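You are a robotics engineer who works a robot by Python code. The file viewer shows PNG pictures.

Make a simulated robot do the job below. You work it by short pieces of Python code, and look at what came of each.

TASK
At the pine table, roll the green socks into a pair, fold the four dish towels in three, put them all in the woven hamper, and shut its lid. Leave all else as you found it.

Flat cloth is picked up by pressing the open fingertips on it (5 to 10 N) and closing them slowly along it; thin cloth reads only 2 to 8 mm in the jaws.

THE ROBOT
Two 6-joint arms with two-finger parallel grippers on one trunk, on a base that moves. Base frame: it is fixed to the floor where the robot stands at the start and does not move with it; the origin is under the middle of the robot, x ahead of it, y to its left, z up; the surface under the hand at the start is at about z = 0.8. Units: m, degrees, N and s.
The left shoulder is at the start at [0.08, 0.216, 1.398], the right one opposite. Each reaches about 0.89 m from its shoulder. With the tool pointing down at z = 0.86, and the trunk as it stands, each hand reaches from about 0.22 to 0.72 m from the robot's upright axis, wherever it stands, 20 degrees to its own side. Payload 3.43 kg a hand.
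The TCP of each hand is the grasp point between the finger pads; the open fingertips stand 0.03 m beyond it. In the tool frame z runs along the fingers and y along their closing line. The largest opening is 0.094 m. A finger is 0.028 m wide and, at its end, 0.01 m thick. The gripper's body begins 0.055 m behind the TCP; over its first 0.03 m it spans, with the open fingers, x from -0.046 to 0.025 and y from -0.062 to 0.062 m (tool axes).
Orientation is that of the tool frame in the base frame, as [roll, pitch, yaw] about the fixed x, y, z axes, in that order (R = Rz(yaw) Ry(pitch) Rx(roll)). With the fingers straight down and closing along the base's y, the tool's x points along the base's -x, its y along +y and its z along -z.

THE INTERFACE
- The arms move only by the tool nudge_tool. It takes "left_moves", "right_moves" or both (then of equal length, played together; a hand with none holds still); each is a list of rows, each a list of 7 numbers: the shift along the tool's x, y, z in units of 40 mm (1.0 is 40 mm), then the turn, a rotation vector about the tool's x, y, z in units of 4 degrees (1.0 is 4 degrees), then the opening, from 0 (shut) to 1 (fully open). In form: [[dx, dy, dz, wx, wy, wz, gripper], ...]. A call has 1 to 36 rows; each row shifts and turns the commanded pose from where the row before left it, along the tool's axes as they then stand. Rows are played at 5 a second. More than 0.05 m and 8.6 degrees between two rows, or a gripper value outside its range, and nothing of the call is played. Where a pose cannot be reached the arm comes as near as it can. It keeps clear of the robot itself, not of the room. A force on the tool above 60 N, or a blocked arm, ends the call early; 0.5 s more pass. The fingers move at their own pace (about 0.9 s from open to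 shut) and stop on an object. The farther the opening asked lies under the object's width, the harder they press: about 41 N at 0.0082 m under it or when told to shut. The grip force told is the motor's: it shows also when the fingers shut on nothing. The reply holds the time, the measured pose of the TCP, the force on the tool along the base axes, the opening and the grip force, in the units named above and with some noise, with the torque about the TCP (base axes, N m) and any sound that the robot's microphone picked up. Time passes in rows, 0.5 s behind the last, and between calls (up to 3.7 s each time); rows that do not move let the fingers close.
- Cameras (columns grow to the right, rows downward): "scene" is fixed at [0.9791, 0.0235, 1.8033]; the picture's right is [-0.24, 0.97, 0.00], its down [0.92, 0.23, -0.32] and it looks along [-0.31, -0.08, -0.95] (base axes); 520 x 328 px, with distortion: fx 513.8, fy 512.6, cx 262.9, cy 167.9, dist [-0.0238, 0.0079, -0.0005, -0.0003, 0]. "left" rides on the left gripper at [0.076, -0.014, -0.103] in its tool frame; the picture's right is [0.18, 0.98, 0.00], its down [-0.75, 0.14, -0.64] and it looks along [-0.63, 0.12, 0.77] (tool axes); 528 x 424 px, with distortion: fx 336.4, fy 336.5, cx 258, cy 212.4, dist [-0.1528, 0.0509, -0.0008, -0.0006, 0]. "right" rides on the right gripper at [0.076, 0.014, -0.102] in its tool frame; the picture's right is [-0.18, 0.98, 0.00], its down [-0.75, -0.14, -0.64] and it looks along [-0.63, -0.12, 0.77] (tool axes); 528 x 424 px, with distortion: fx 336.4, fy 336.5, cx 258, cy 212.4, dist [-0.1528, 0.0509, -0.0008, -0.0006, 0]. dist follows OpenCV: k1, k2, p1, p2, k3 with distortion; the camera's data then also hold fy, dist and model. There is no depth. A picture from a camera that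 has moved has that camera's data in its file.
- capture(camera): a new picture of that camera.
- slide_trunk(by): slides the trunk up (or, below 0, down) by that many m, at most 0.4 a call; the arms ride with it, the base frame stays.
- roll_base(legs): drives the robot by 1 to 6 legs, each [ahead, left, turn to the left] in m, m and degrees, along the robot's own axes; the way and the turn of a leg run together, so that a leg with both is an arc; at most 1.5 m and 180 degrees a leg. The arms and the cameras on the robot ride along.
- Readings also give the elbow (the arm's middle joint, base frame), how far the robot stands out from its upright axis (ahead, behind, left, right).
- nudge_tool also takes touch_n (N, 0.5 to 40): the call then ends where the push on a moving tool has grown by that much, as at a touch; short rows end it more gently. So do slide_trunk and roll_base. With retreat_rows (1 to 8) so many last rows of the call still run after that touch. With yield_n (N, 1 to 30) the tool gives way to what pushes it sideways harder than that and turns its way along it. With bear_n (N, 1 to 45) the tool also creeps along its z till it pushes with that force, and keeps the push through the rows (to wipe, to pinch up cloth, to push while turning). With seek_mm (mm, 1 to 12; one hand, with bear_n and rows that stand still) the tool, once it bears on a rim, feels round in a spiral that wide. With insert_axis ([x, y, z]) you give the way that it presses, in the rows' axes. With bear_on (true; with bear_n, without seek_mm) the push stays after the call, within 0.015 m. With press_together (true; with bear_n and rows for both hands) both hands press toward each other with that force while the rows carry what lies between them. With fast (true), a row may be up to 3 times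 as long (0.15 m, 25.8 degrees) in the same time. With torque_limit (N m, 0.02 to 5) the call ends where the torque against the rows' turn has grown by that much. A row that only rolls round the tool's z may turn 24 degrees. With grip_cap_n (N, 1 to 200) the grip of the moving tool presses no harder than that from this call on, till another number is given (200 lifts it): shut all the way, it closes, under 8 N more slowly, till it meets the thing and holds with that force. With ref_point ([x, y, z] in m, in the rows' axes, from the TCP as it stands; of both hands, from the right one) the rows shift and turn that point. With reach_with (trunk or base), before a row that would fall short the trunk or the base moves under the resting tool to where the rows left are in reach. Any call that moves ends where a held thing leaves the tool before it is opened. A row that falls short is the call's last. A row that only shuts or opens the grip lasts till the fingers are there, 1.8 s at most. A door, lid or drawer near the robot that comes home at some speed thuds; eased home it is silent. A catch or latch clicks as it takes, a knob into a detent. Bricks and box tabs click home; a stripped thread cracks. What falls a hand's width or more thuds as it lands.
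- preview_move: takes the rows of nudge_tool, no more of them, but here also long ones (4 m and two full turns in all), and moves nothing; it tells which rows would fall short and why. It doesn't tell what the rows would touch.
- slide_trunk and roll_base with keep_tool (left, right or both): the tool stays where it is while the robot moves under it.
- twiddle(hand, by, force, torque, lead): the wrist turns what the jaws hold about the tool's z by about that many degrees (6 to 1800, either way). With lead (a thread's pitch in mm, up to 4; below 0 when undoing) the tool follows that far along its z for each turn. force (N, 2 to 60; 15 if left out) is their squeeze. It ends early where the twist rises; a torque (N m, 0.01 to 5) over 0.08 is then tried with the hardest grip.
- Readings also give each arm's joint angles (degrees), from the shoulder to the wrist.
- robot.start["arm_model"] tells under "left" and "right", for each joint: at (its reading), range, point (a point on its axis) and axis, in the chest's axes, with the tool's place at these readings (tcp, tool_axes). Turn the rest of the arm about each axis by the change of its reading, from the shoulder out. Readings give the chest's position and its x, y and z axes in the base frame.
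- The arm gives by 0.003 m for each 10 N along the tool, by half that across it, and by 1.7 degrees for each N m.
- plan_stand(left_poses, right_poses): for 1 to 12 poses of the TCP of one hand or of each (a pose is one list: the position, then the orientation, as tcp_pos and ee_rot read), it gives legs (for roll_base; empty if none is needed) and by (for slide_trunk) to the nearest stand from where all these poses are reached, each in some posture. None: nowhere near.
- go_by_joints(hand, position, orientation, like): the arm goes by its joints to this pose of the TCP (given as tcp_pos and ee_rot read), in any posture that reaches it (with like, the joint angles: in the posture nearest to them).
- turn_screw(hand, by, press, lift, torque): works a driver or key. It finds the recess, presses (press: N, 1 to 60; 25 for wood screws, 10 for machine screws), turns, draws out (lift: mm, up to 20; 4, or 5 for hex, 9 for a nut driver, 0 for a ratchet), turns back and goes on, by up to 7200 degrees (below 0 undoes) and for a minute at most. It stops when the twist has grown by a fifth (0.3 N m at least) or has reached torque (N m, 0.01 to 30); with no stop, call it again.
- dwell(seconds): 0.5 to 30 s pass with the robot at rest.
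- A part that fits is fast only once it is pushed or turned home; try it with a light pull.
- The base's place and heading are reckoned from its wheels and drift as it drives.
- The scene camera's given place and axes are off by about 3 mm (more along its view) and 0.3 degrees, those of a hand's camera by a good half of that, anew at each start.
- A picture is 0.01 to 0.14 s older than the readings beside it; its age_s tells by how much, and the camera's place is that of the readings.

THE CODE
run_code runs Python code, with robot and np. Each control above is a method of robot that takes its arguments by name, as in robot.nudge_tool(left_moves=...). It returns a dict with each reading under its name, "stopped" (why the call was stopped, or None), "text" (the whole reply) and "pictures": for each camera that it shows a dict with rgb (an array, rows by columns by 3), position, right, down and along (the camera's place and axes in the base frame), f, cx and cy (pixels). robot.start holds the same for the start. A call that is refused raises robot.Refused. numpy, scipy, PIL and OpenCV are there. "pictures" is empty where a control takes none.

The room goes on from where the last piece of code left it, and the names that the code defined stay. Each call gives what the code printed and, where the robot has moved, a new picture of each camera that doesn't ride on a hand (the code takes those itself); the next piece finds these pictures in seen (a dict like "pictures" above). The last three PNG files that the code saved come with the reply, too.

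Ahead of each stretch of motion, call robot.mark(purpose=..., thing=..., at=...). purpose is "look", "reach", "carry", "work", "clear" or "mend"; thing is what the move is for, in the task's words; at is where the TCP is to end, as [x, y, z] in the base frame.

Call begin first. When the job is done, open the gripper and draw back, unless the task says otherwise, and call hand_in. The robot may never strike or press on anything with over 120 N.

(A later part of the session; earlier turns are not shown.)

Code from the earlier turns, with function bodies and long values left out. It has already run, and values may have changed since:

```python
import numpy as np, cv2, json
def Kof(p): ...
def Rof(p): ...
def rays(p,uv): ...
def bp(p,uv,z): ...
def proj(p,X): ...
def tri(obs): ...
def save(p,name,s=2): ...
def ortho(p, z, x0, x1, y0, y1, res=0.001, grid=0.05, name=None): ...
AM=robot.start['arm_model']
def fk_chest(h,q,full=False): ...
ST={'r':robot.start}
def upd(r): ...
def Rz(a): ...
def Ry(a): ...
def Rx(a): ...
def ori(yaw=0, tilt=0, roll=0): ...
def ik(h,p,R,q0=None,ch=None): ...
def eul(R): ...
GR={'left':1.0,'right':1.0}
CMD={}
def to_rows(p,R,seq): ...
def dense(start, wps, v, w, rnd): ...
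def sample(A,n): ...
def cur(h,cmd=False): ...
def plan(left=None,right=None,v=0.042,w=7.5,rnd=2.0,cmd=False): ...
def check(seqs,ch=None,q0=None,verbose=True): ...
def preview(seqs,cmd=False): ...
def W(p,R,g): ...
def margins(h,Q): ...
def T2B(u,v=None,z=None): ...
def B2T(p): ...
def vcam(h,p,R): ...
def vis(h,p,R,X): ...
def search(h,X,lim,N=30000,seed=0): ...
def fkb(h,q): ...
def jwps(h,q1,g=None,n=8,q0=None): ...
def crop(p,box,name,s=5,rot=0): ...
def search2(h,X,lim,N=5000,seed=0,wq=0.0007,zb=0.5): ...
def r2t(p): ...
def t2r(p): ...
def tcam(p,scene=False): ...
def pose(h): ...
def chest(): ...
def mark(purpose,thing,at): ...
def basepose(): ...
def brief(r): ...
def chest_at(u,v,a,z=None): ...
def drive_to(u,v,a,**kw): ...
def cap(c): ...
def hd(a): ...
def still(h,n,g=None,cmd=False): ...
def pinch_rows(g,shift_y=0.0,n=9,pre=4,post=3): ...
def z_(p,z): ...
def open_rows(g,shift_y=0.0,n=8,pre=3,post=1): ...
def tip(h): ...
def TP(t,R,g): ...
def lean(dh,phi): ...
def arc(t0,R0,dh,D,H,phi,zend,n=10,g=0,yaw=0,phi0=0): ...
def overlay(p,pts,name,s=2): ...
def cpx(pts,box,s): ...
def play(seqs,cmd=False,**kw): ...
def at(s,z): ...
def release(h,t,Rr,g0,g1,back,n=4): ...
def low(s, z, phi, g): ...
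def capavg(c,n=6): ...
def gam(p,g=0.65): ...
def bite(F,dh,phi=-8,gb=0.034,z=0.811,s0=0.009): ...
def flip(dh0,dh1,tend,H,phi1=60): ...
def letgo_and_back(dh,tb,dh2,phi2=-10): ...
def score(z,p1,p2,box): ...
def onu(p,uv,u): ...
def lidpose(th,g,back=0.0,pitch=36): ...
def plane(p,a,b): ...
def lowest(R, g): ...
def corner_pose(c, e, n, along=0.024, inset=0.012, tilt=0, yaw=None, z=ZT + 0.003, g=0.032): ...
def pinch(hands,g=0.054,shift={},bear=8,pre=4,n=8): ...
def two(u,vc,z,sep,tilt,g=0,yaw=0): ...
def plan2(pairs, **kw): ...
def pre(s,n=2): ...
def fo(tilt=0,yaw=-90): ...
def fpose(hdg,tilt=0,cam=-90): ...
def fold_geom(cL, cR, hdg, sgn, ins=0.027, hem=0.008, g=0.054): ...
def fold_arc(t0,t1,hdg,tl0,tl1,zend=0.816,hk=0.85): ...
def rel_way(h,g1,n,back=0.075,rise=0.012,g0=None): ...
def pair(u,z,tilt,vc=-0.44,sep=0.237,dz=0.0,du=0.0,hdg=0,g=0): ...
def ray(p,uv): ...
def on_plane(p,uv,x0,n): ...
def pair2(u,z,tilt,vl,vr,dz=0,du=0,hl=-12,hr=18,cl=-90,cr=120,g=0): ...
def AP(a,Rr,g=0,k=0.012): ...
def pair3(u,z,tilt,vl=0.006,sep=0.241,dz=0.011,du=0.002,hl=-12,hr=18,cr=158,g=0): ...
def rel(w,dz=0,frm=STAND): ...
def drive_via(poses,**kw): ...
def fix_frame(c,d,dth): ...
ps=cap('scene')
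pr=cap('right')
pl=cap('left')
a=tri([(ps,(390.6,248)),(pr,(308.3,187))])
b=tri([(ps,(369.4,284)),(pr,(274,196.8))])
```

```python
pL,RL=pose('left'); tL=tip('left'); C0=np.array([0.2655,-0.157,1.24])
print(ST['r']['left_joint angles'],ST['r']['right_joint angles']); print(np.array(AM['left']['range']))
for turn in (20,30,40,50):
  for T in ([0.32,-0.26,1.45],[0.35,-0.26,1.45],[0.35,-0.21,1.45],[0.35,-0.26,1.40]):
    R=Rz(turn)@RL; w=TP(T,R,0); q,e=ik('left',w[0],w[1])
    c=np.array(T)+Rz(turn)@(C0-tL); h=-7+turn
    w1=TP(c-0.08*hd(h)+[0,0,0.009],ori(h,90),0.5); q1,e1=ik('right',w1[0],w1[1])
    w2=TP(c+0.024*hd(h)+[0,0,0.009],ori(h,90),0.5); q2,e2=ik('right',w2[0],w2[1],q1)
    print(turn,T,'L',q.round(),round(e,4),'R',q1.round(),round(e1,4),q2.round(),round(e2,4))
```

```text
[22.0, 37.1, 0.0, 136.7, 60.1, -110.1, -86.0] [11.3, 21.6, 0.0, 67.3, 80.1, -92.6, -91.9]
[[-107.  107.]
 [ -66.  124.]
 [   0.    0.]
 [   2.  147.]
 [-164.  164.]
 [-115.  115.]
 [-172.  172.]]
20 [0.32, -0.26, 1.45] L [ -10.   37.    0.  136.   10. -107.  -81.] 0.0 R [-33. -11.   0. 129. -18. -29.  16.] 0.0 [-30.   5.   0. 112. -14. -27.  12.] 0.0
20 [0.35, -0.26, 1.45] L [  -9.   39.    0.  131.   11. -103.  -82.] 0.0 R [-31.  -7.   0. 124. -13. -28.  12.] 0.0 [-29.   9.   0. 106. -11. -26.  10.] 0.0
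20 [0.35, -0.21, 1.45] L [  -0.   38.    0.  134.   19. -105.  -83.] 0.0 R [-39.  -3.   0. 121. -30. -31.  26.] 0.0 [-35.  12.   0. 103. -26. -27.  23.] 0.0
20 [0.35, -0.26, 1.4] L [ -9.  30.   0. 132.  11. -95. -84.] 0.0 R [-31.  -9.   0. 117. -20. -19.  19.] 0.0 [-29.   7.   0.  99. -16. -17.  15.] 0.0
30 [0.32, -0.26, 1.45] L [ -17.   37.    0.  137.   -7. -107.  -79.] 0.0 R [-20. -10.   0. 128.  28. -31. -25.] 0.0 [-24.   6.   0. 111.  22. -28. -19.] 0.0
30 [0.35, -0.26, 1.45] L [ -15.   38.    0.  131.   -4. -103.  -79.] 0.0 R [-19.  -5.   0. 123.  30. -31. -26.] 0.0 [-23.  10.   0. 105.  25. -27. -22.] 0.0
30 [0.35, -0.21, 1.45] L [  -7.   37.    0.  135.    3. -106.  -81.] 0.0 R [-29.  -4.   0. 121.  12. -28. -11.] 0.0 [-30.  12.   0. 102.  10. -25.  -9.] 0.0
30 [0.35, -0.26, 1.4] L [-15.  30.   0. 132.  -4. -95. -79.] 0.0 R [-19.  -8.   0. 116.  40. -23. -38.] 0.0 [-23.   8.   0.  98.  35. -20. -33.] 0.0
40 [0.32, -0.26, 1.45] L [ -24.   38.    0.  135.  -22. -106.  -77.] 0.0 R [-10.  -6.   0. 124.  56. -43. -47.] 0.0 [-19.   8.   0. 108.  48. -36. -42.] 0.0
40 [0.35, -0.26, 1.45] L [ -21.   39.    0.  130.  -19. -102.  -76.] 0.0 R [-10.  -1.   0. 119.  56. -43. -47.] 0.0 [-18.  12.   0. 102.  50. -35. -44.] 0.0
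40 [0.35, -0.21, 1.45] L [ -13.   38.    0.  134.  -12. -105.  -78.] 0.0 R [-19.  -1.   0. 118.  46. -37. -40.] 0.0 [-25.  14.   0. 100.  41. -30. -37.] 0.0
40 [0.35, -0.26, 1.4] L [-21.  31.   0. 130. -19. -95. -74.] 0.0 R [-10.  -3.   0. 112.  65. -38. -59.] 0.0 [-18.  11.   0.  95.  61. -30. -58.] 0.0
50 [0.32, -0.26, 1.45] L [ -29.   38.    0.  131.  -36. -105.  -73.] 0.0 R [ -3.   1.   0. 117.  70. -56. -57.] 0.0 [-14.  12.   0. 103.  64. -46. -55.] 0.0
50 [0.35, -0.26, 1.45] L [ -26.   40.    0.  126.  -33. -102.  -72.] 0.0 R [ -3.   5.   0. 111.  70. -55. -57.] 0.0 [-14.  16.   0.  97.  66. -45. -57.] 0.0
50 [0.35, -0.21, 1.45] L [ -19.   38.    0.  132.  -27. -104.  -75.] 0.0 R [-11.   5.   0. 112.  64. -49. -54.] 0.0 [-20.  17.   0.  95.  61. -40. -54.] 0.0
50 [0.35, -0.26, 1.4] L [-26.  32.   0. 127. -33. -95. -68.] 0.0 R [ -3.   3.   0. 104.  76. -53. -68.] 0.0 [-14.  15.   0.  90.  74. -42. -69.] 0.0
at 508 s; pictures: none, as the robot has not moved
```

```python
turn=35; T=np.array([0.33,-0.25,1.45]); c=T+Rz(turn)@(C0-tL); h=-7+turn
wl=TP(T,Rz(turn)@RL,0); wr=TP(c-0.075*hd(h)+[0,0,0.009],ori(h,90),0.55)
s=plan(left=[wl],right=[wr],v=0.022,w=5); check(s)
mark('reach','yellow dish towel: second corner',wr[0])
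r=play(s)
r=upd(robot.dwell(seconds=1.5))
ps=cap('scene'); pr=cap('right'); pl=cap('left')
save(ps,'s.png',2); save(pr,'r.png',2); save(pl,'l.png',2)
print(c,proj(ps,[c]),proj(pr,[c]))
```

```text
left 12 rows; worst err 0.0000 at 0 qmin [ -18.   36.    0.  135.  -12. -111.  -86.] qmax [  21.   37.    0.  141.   59. -106.  -78.] end [ -18.   37.    0.  135.  -12. -106.  -78.]
right 12 rows; worst err 0.0000 at 2 qmin [-17.  -6.   0.  69.  41. -92. -91.] qmax [ 11.  21.   0. 124.  81. -35. -36.] end [-17.  -6.   0. 124.  41. -35. -36.]
t 510.4 stopped: None
  left [ 0.3008 -0.2443  1.4624] z [ 0.88 -0.26 -0.39] y [0.42 0.05 0.91] F [ 0.9 -0.8 -2.1] gap 0.0023 gf 40.7 q [-18, 37, 0, 135, -12, -106, -78]
  right [ 0.2282 -0.327   1.2503] z [ 0.88  0.47 -0.  ] y [-0.47  0.88 -0.  ] F [ 2.  -1.5 -1.8] gap 0.0513 gf 0.1 q [-17, -6, 0, 124, 41, -35, -35]
  base [ -0.285  -0.227 -11.3  ] chest z 1.4983
[ 0.3239 -0.2766  1.24  ] [[288.6197 236.2612]] [[254.7227  79.1974]]
at 513 s; pictures: scene, s.png, r.png, l.png
```

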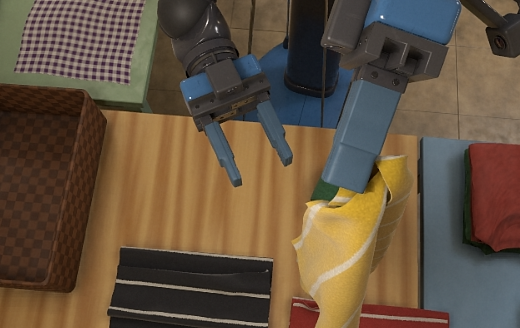

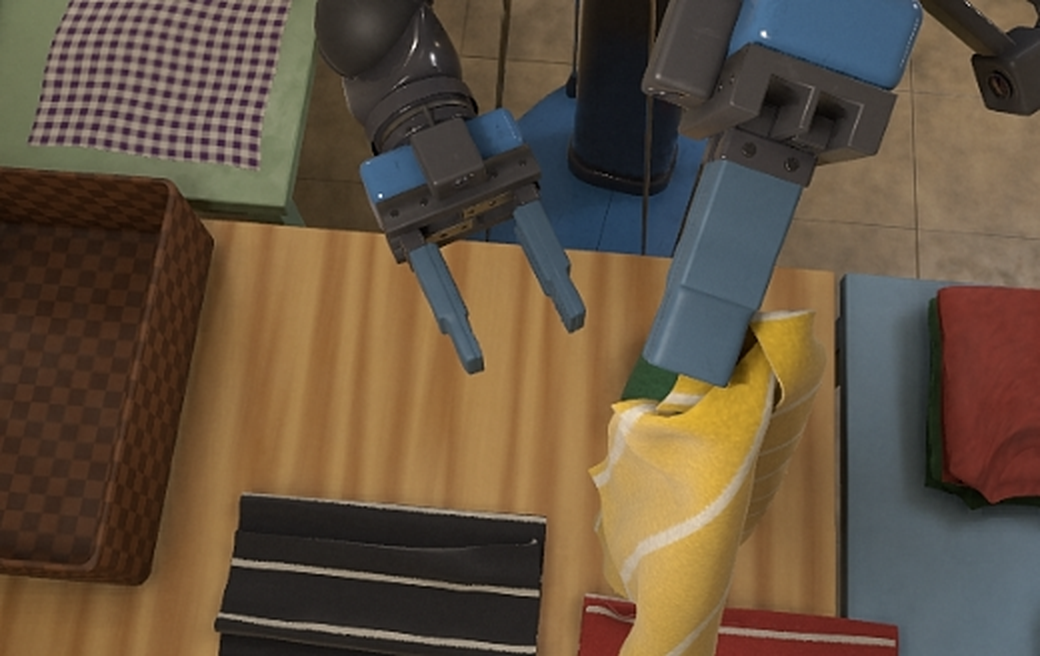

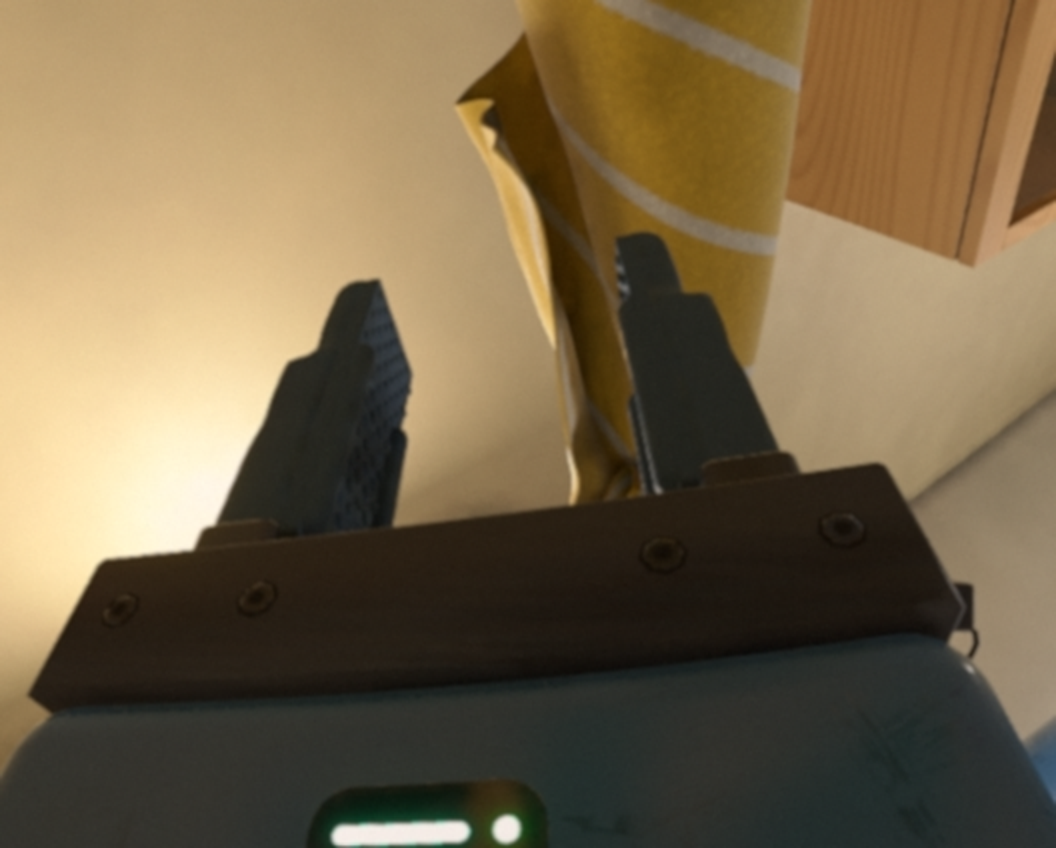

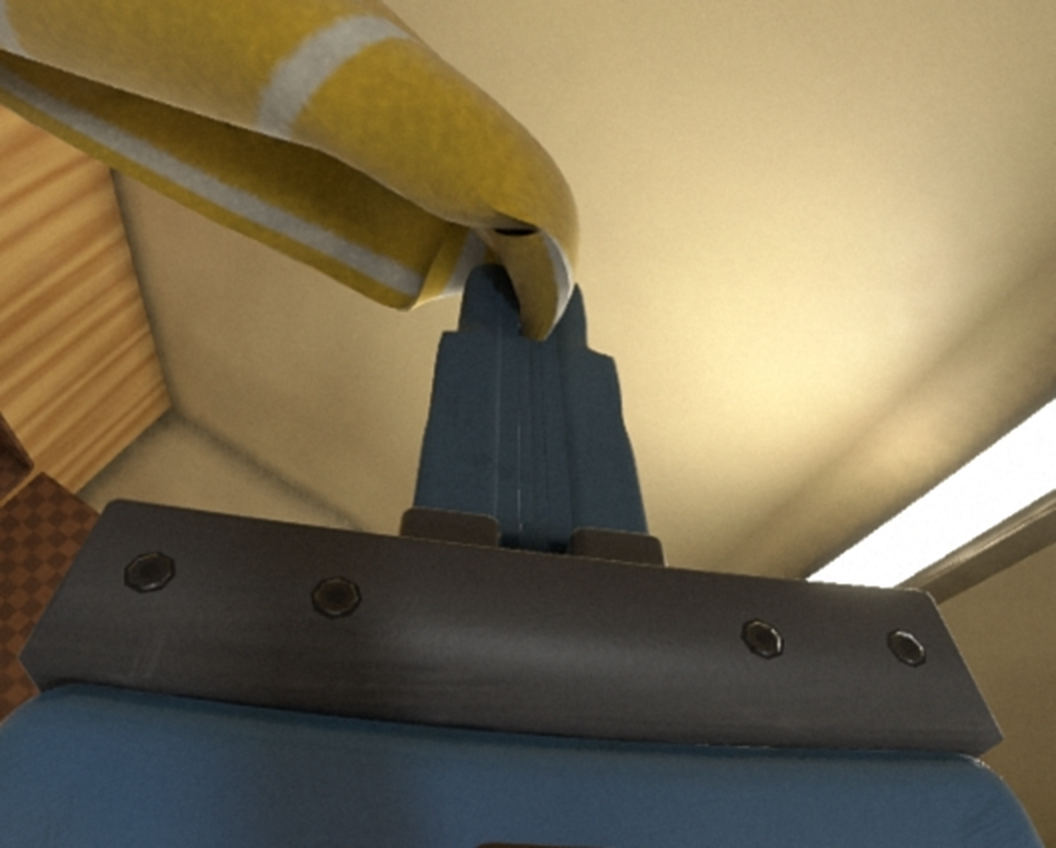

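```python
ps=cap('scene'); pr=cap('right')
crop(ps,(270,180,370,328),'s.png',7)
crop(pr,(200,10,320,170),'r.png',6)
print(tri([(ps,(294.3,235.5)),(pr,(246,74))]))
print(tri([(ps,(294.3,235.5)),(pr,(241,62))]))
print(tri([(ps,(294.3,235.5)),(pr,(229,51))]))
```

```text
(array([ 0.3243, -0.2754,  1.2367]), [0.005668209002285733, 0.0056682090022857935])
(array([ 0.3232, -0.2762,  1.2286]), [0.006887516134476637, 0.006887516134476678])
(array([ 0.3227, -0.2789,  1.2208]), [0.010122676266213906, 0.01012267626621387])
at 513 s; pictures: s.png, r.png
```

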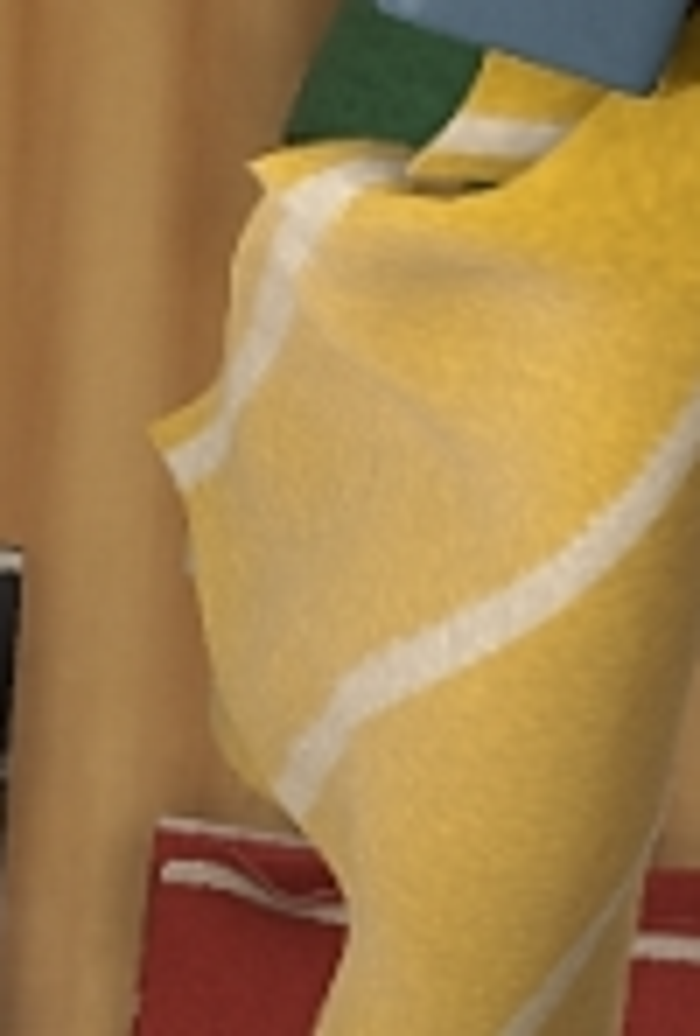

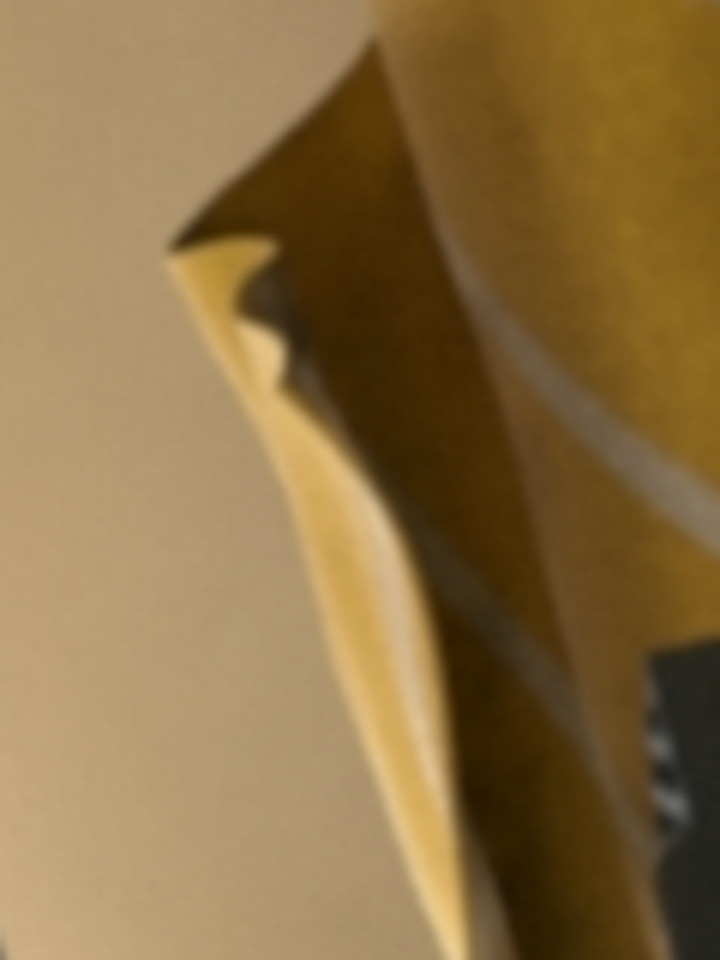

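```python
print(tri([(ps,(291.1,241.4)),(pr,(239.7,62))]))
print(tri([(ps,(291.1,241.4)),(pr,(247,74))]))
print(tri([(ps,(312,295.5)),(pr,(246,50.5))]))
ps=cap('scene'); pr=cap('right')
crop(ps,(270,180,370,328),'s.png',7)
crop(pr,(200,10,320,170),'r.png',6)
```

```text
(array([ 0.3293, -0.2771,  1.2294]), [0.004446486074049771, 0.004446486074049785])
(array([ 0.3301, -0.2757,  1.2379]), [0.002521693013818082, 0.0025216930138180333])
(array([ 0.3865, -0.2488,  1.2377]), [0.0022192268866419096, 0.0022192268866419343])
at 513 s; pictures: s.png, r.png
```

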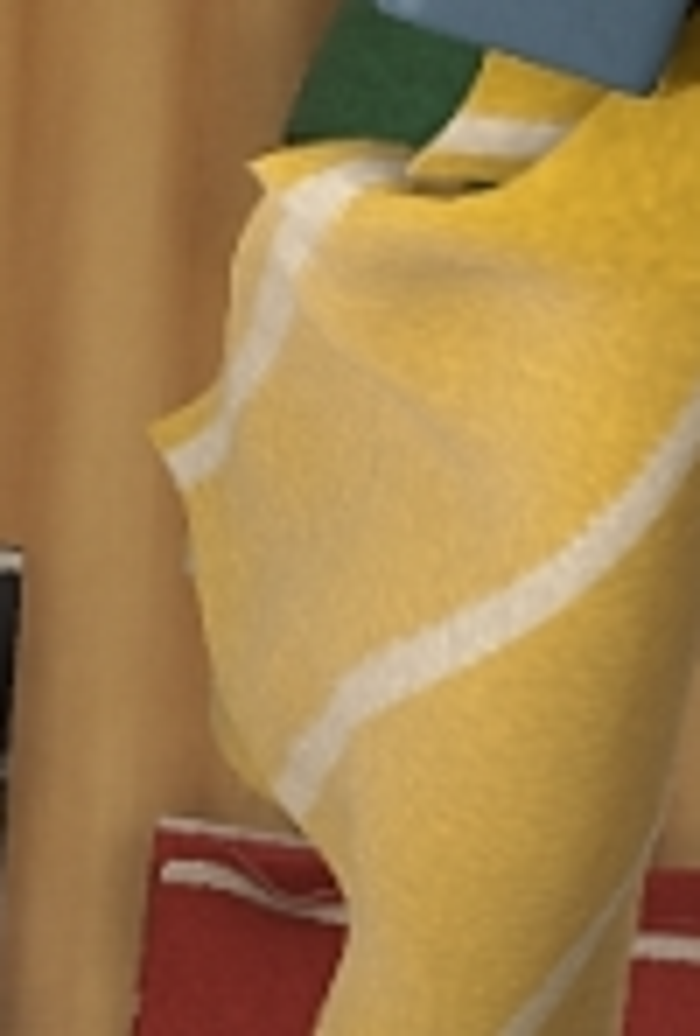

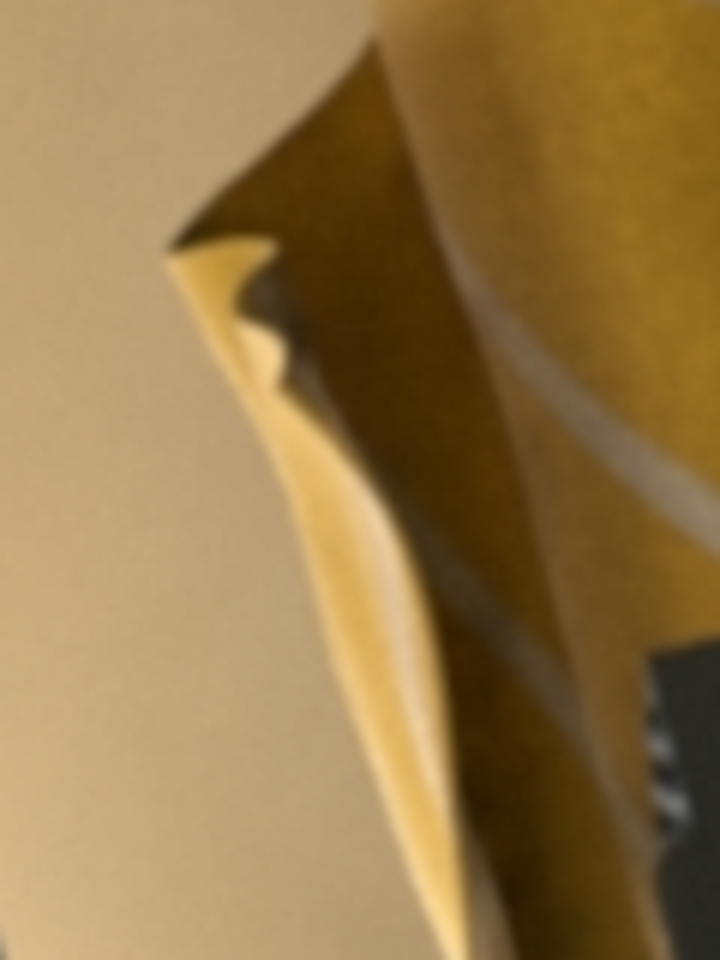

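```python
c=np.array([0.330,-0.276,1.238]); h=27; c=c-0.002*hd(h+90)
w1=TP(c-0.02*hd(h)+[0,0,0.010],ori(h,90),0.34); w2=TP(c+0.026*hd(h)+[0,0,0.010],ori(h,90),0.34)
s=plan(right=[w1,w2],v=0.016,w=5,rnd=1); check(s)
mark('reach','yellow dish towel: second corner',w2[0])
r=play(s)
ps=cap('scene'); pr=cap('right')
crop(ps,(230,150,390,328),'s.png',5)
save(pr,'r.png',2)
```

```text
right 8 rows; worst err 0.0000 at 6 qmin [-23.  -5.   0. 105.  33. -35. -35.] qmax [-18.  10.   0. 123.  40. -29. -30.] end [-23.  10.   0. 105.  33. -29. -30.]
t 515.0 stopped: None
  left [ 0.3009 -0.244   1.4624] z [ 0.88 -0.26 -0.39] y [0.42 0.05 0.91] F [ 0.6 -0.9 -1.8] gap 0.0023 gf 41.0 q [-18, 37, 0, 135, -12, -106, -79]
  right [ 0.3279 -0.2793  1.2478] z [0.89 0.46 0.  ] y [-0.46  0.89  0.  ] F [-0.5 -1.1 -0.3] gap 0.0313 gf 0.0 q [-23, 10, 0, 105, 34, -29, -30]
  base [ -0.285  -0.227 -11.3  ] chest z 1.4983
at 516 s; pictures: scene, s.png, r.png
```

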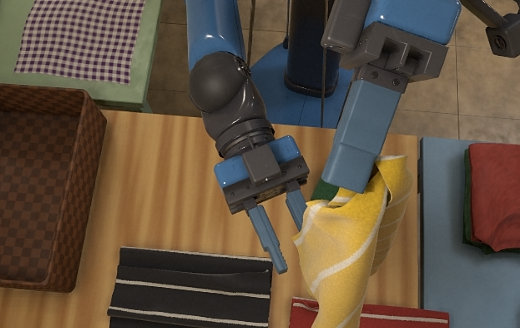

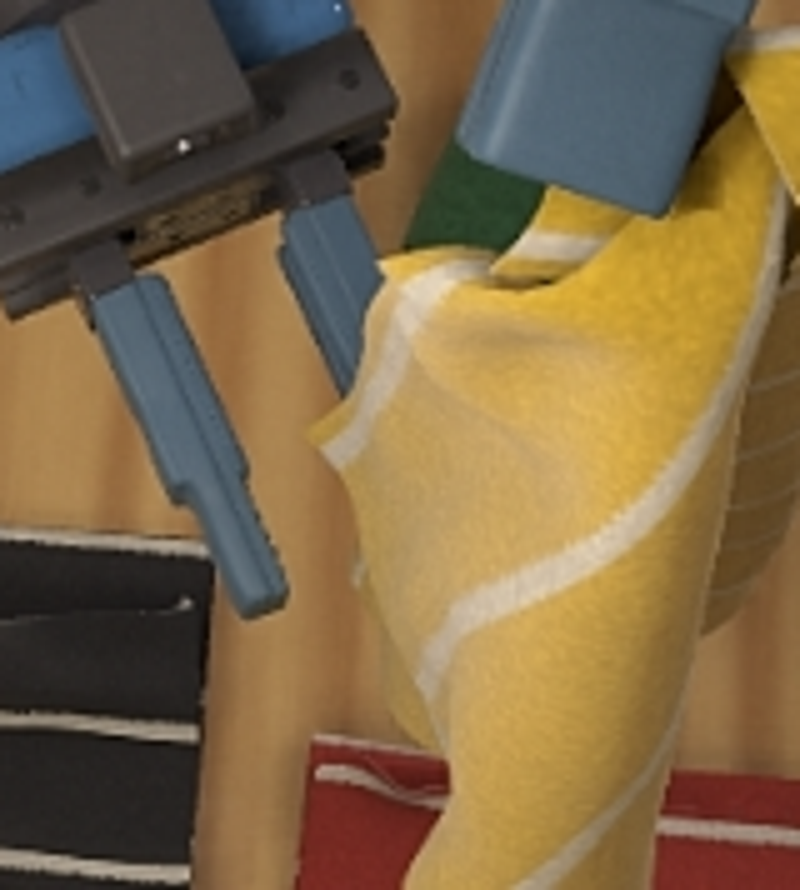

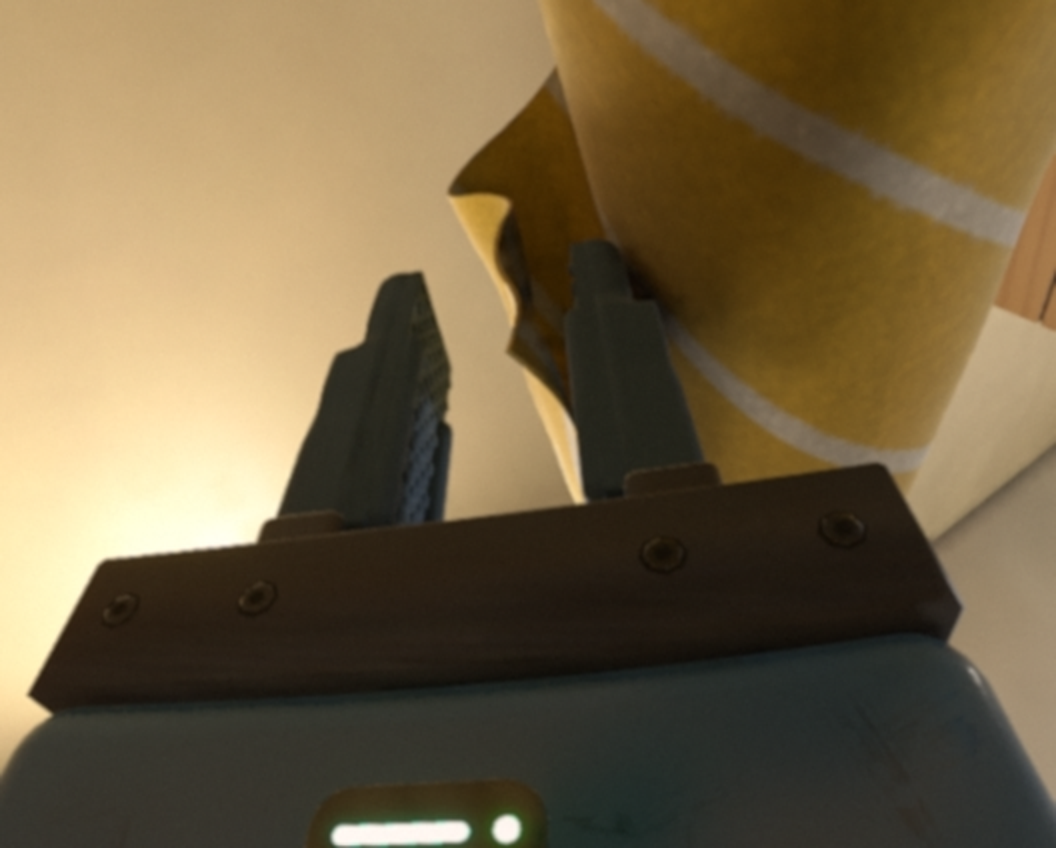

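```python
mark('reach','yellow dish towel: second corner',pose('right')[0])
rows=[[0,0.002/0.04,0,0,0,0,0.2],[0,0.001/0.04,0,0,0,0,0.08]]+[[0,0,0,0,0,0,0]]*3
r=upd(robot.nudge_tool(right_moves=rows)); GR['right']=0; CMD.clear(); brief(r)
ps=cap('scene'); pr=cap('right')
crop(ps,(230,150,390,328),'s.png',5)
save(pr,'r.png',2)
```

```text
t 518.0 stopped: None
  left [ 0.3007 -0.2443  1.4624] z [ 0.88 -0.26 -0.39] y [0.42 0.05 0.91] F [ 0.6 -0.9 -1.8] gap 0.0023 gf 41.3 q [-18, 37, 0, 135, -12, -106, -79]
  right [ 0.3266 -0.2775  1.2478] z [0.89 0.46 0.  ] y [-0.46  0.89  0.  ] F [-0.9 -2.1 -0.2] gap 0.0064 gf 40.7 q [-23, 10, 0, 105, 33, -29, -30]
  base [ -0.285  -0.227 -11.3  ] chest z 1.4983
at 519 s; pictures: scene, s.png, r.png
```

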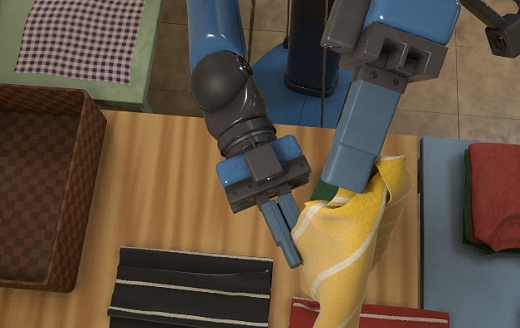

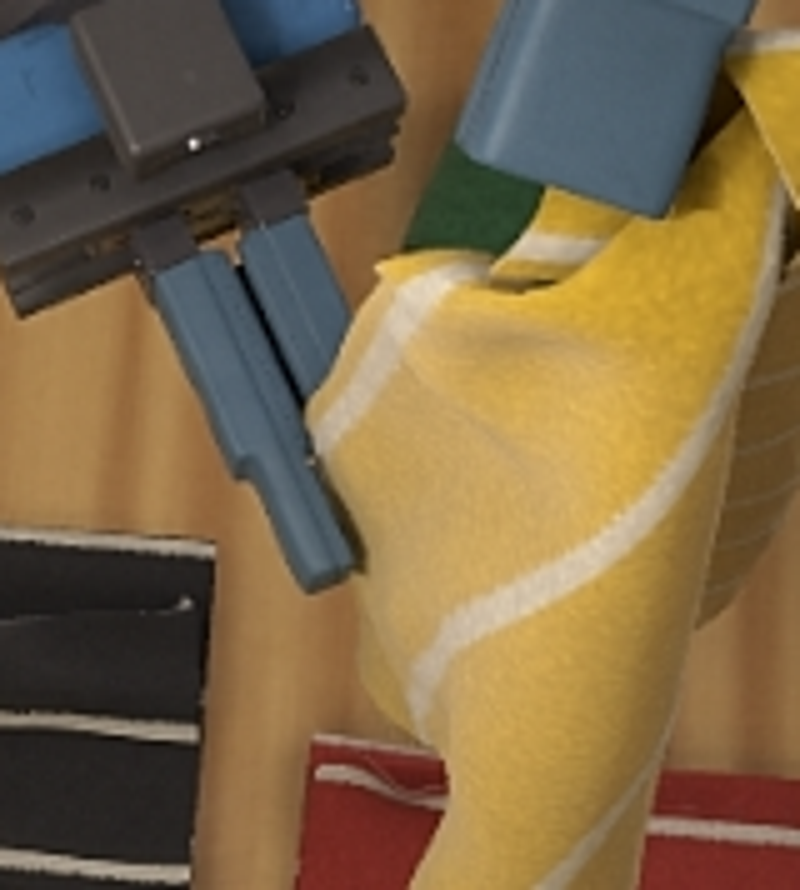

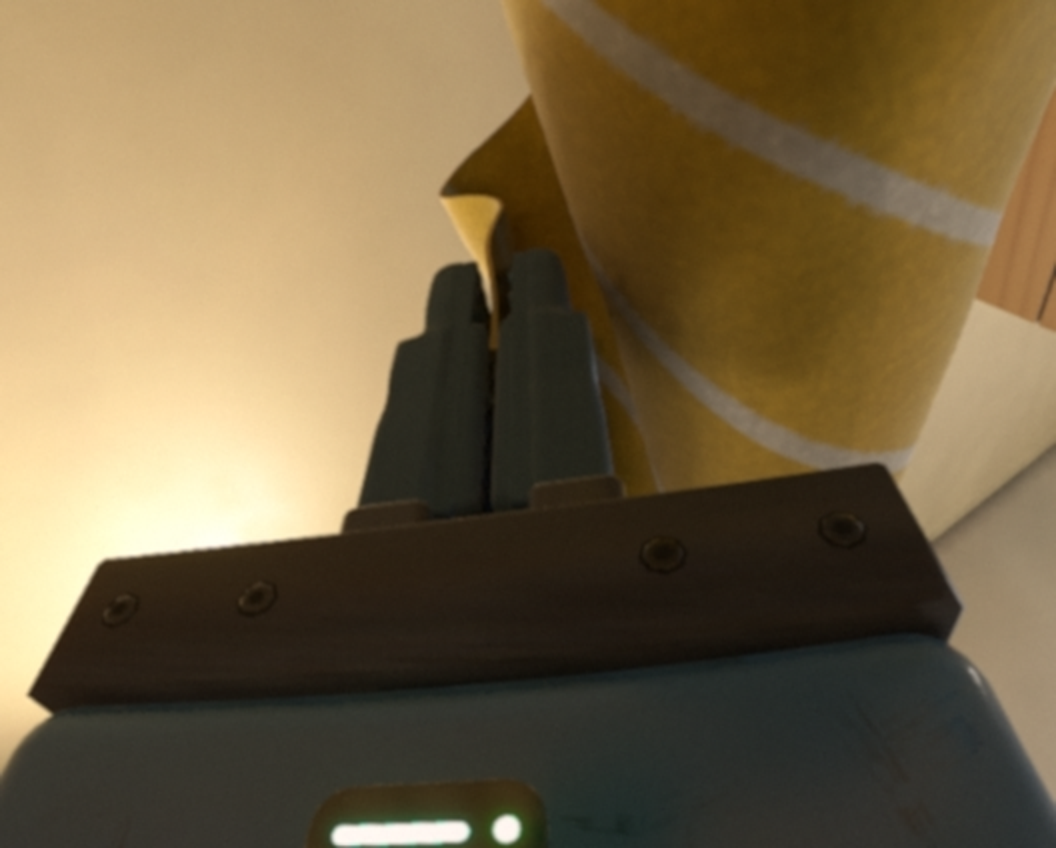

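```python
def pr2(u,z,tilt,vc,sep,hl=0,hr=0,cl=-90,cr=90,dz=0,du=0,g=0):
    return TP([u,vc+sep/2,z],fpose(hl,tilt,cl),g),TP([u+du,vc-sep/2,z+dz],fpose(hr,tilt,cr),g)
U=0.345
zz=[(U,1.255),(U-0.015,1.229),(U-0.085,1.158),(U-0.155,1.087),(U-0.004,0.938),(U-0.10,0.836),(U-0.125,0.819)]
b=basepose()
for cz in (1.33,1.37,1.41,1.45,1.498):
  for tilt in (45,52):
    ch=chest_at(*b,cz); out=[]
    ql=np.array([0,20,0,120,0,-80,-90.]); qr=np.array([0,20,0,120,0,-80,90.])
    for u,z in zz:
        wl,wr=pr2(u,z,tilt,-0.125,0.245)
        ql,el=ik('left',wl[0],wl[1],ql,ch); qr,er=ik('right',wr[0],wr[1],qr,ch)
        out.append('%.3f/%.3f(%d,%d|%d,%d,%d)'%(el,er,ql[3],ql[5],qr[0],qr[3],qr[5]))
    print(cz,tilt,' '.join(out))
```

```text
1.33 45 0.045/0.348(133,-114|-44,119,-114) 0.040/0.350(136,-114|-44,122,-114) 0.030/0.354(146,-114|-50,135,-114) 0.055/0.366(146,-114|-60,146,-114) 0.000/0.000(119,-76|-37,92,73) 0.000/0.000(119,-57|-43,96,63) 0.000/0.000(119,-53|-45,97,62)
1.33 52 0.024/0.351(136,-114|-44,122,-114) 0.019/0.353(139,-114|-45,125,-114) 0.023/0.356(146,-114|-52,138,-114) 0.066/0.368(146,-103|-60,146,-114) 0.000/0.000(119,-66|-38,94,65) 0.000/0.000(117,-45|-45,96,56) 0.000/0.000(117,-41|-47,96,55)
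1.37 45 0.029/0.357(133,-114|-42,119,-114) 0.023/0.360(136,-114|-42,121,-114) 0.008/0.367(146,-114|-46,133,-114) 0.041/0.383(146,-104|-49,141,-114) 0.000/0.000(114,-69|-37,87,67) 0.000/0.000(112,-49|-43,89,57) 0.000/0.000(111,-46|-45,90,56)
1.37 52 0.008/0.360(136,-114|-42,122,-114) 0.002/0.363(138,-114|-42,125,-114) 0.015/0.370(146,-108|-47,136,-114) 0.046/0.386(146,-82|-50,144,-114) 0.000/0.000(114,-58|-38,88,59) 0.000/0.000(110,-38|-45,88,50) 0.000/0.000(109,-34|-47,89,49)
1.41 45 0.013/0.366(133,-114|-39,118,-114) 0.006/0.369(135,-114|-39,120,-114) 0.000/0.378(145,-108|-41,130,-114) 0.020/0.395(146,-90|-35,136,-114) 0.000/0.000(108,-62|-37,82,60) 0.000/0.000(104,-42|-43,81,51) 0.000/0.000(103,-39|-45,82,49)
1.41 52 0.000/0.000(135,-111|-38,108,98) 0.000/0.000(138,-108|-38,111,96) 0.003/0.000(146,-97|-43,121,93) 0.019/0.000(146,-73|-50,126,86) 0.000/0.000(108,-51|-38,82,52) 0.000/0.000(102,-31|-45,80,44) 0.000/0.000(101,-27|-47,80,43)
1.45 45 0.000/0.000(132,-113|-37,104,100) 0.000/0.000(134,-109|-37,107,98) 0.000/0.000(142,-99|-42,117,95) 0.000/0.000(145,-81|-48,122,88) 0.000/0.000(102,-54|-37,74,54) 0.000/0.000(96,-35|-43,72,44) 0.000/0.000(95,-32|-45,72,43)
1.45 52 0.000/0.000(135,-104|-38,107,93) 0.000/0.000(137,-100|-38,110,91) 0.000/0.000(144,-87|-43,118,86) 0.000/0.000(145,-68|-50,122,80) 0.000/0.000(101,-44|-38,75,46) 0.000/0.000(93,-24|-45,70,38) 0.000/0.000(91,-21|-47,69,38)
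1.498 45 0.000/0.000(130,-104|-37,103,94) 0.000/0.000(132,-100|-37,105,92) 0.000/0.000(138,-88|-42,113,87) 0.000/0.000(138,-70|-48,116,80) 0.000/0.000(93,-46|-37,64,45) 0.000/0.000(84,-27|-43,58,35) 0.000/0.000(83,-23|-45,58,35)
1.498 52 0.000/0.000(133,-94|-38,106,86) 0.000/0.000(134,-90|-38,107,84) 0.000/0.000(138,-76|-43,114,79) 0.000/0.000(137,-58|-50,116,72) 0.000/0.000(92,-35|-38,64,38) 0.000/0.000(81,-16|-45,55,31) 0.000/0.000(79,-13|-47,54,31)
at 519 s; pictures: none, as the robot has not moved
```

```python
w=pr2(0.345,1.30,52,-0.19,0.22)
s=plan2([w],v=0.02,w=6.5,rnd=2); check(s)
mark('work','yellow dish towel: spread by its hem',w[1][0])
r=play(s)
r=upd(robot.dwell(seconds=1.0))
ps=cap('scene'); pr=cap('right'); pl=cap('left')
save(ps,'s.png',2); save(pr,'r.png',2); save(pl,'l.png',2)
```

```text
left 16 rows; worst err 0.0000 at 0 qmin [ -18.   21.    0.  135.  -12. -107.  -86.] qmax [   3.   37.    0.  137.   -7. -103.  -79.] end [   3.   21.    0.  135.   -7. -103.  -86.]
right 16 rows; worst err 0.0000 at 15 qmin [-32.  10.   0. 106. -16. -94. -78.] qmax [-22.  32.   0. 115.  32. -30. -30.] end [-32.  32.   0. 113. -16. -94. -78.]
t 522.5 stopped: None
  left [ 0.3208 -0.0819  1.3185] z [ 0.79 -0.01 -0.62] y [0.62 0.   0.79] F [ -0.7 -12.3  -0.7] gap 0.0023 gf 41.0 q [3, 21, 0, 135, -6, -104, -86]
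  right [ 0.3204 -0.2973  1.3179] z [ 0.79  0.   -0.61] y [-0.61 -0.   -0.79] F [ 2.4  8.7 -3.8] gap 0.0061 gf 41.4 q [-32, 31, 0, 113, -16, -94, -78]
  base [ -0.285  -0.227 -11.3  ] chest z 1.4983
at 525 s; pictures: scene, s.png, r.png, l.png
```

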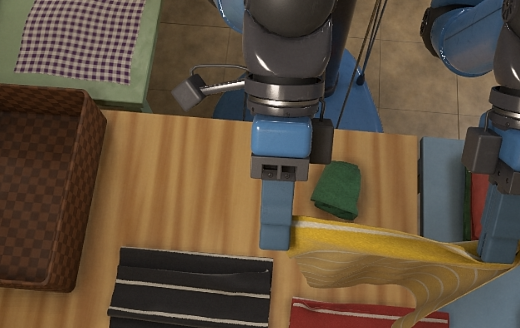

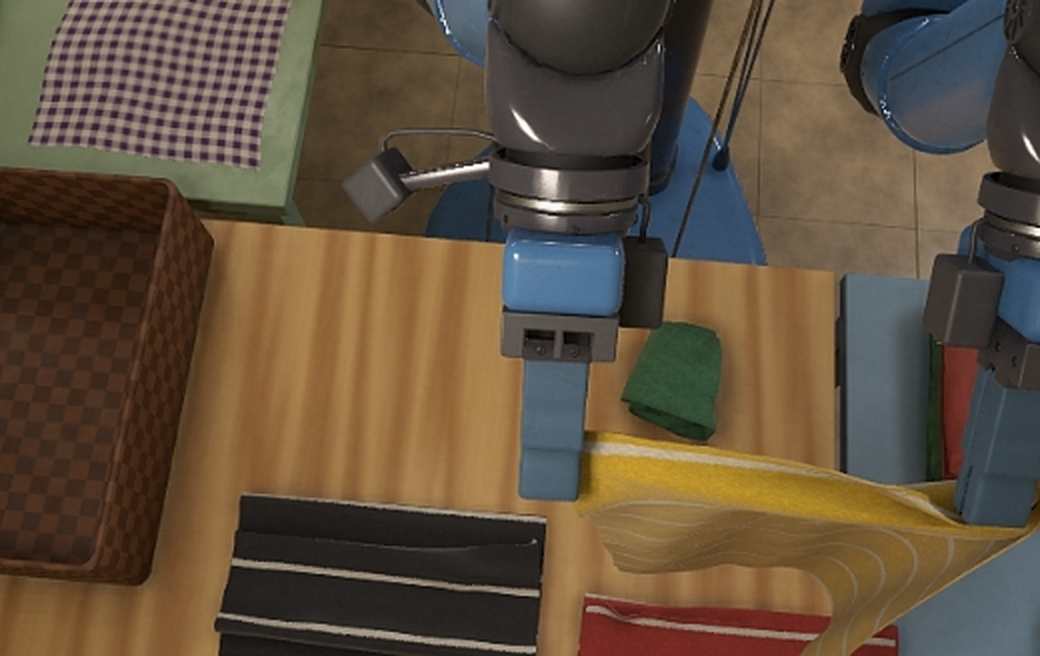

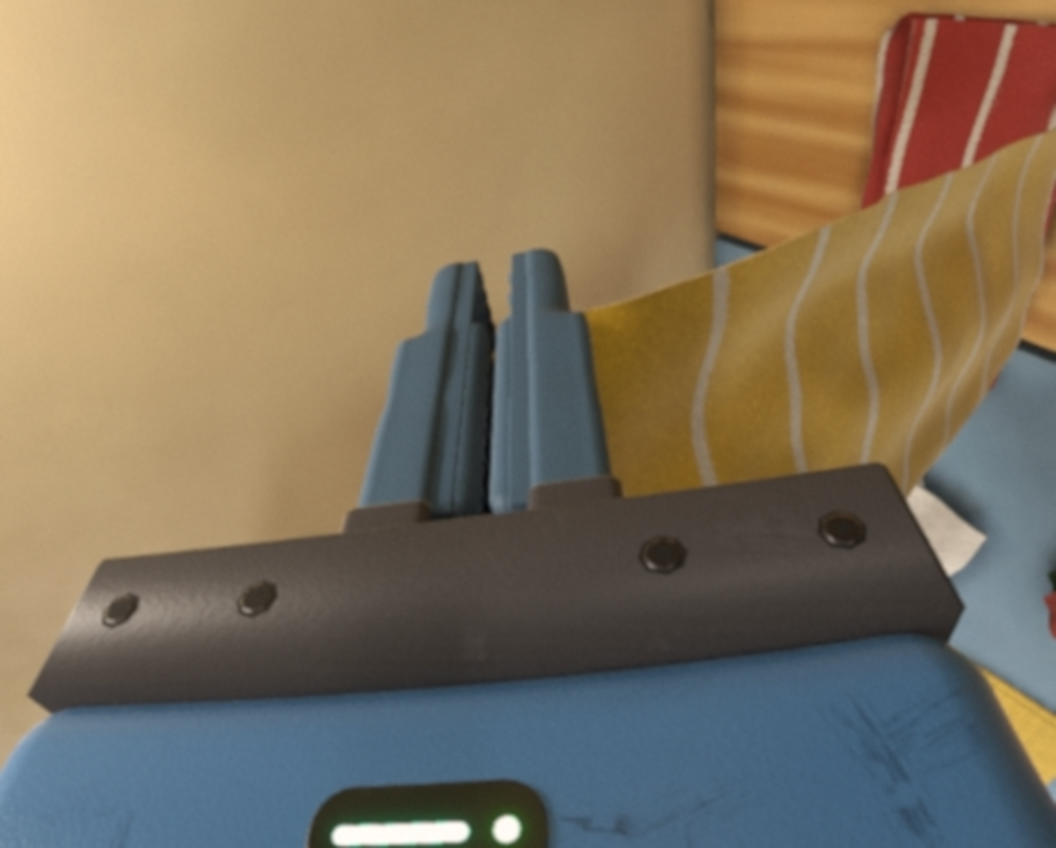

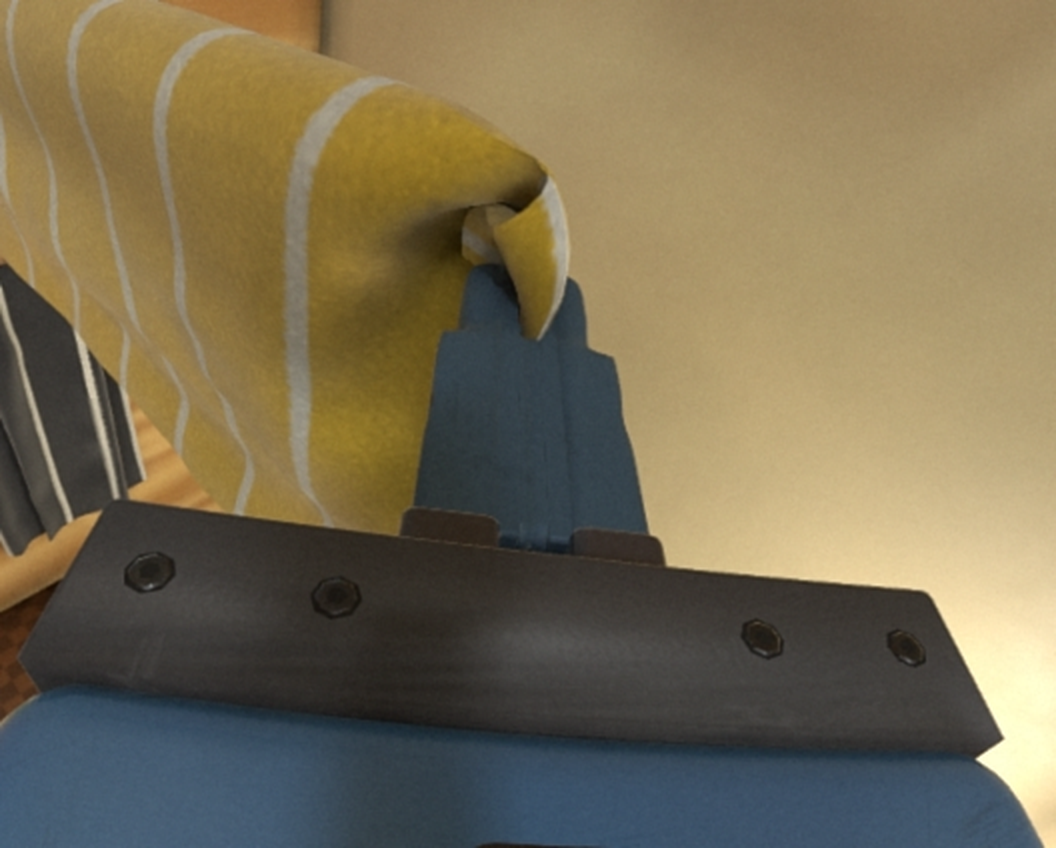

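```python
wr=TP([0.33,-0.35,1.45],fpose(12,60,90),0); wl=TP([0.325,-0.30,1.262],fpose(-28,88,-10),0)
s=plan2([(wl,wr)],v=0.02,w=6.5,rnd=2); check(s)
print([round(float(np.linalg.norm((a[0]+0.025*a[1][:,2])-(b[0]+0.015*b[1][:,2]))),3) for a,b in zip(s['left'],s['right'])])
mark('work','yellow dish towel: take its left corner flat',wl[0])
r=play(s)
ps=cap('scene'); pr=cap('right'); pl=cap('left')
save(ps,'s.png',2); save(pr,'r.png',2); save(pl,'l.png',2)
```

```text
left 15 rows; worst err 0.0000 at 0 qmin [ -18.   -0.    0.  122.   -5. -103.  -85.] qmax [  3.  20.   0. 135.   7. -34.  -8.] end [-18.  -0.   0. 122.  -3. -34.  -8.]
right 15 rows; worst err 0.0000 at 14 qmin [ -32.   32.    0.  113.  -16. -107.  -91.] qmax [-20.  44.   0. 123.   3. -94. -78.] end [ -20.   44.    0.  123.    3. -107.  -91.]
[0.212, 0.203, 0.193, 0.184, 0.177, 0.171, 0.168, 0.167, 0.169, 0.172, 0.177, 0.185, 0.193, 0.2, 0.203]
t 528.2 stopped: None
  left [ 0.2993 -0.2848  1.2669] z [ 0.89 -0.46 -0.02] y [0.46 0.87 0.18] F [ 2.2 -3.9  8. ] gap 0.0023 gf 41.0 q [-18, 0, 0, 122, -3, -33, -8]
  right [ 0.3056 -0.3578  1.463 ] z [ 0.85  0.17 -0.5 ] y [-0.49 -0.11 -0.86] F [  2.7   2.9 -12.9] gap 0.0064 gf 41.1 q [-20, 44, 0, 123, 2, -108, -91]
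  base [ -0.285  -0.227 -11.3  ] chest z 1.4983
at 530 s; pictures: scene, s.png, r.png, l.png
```

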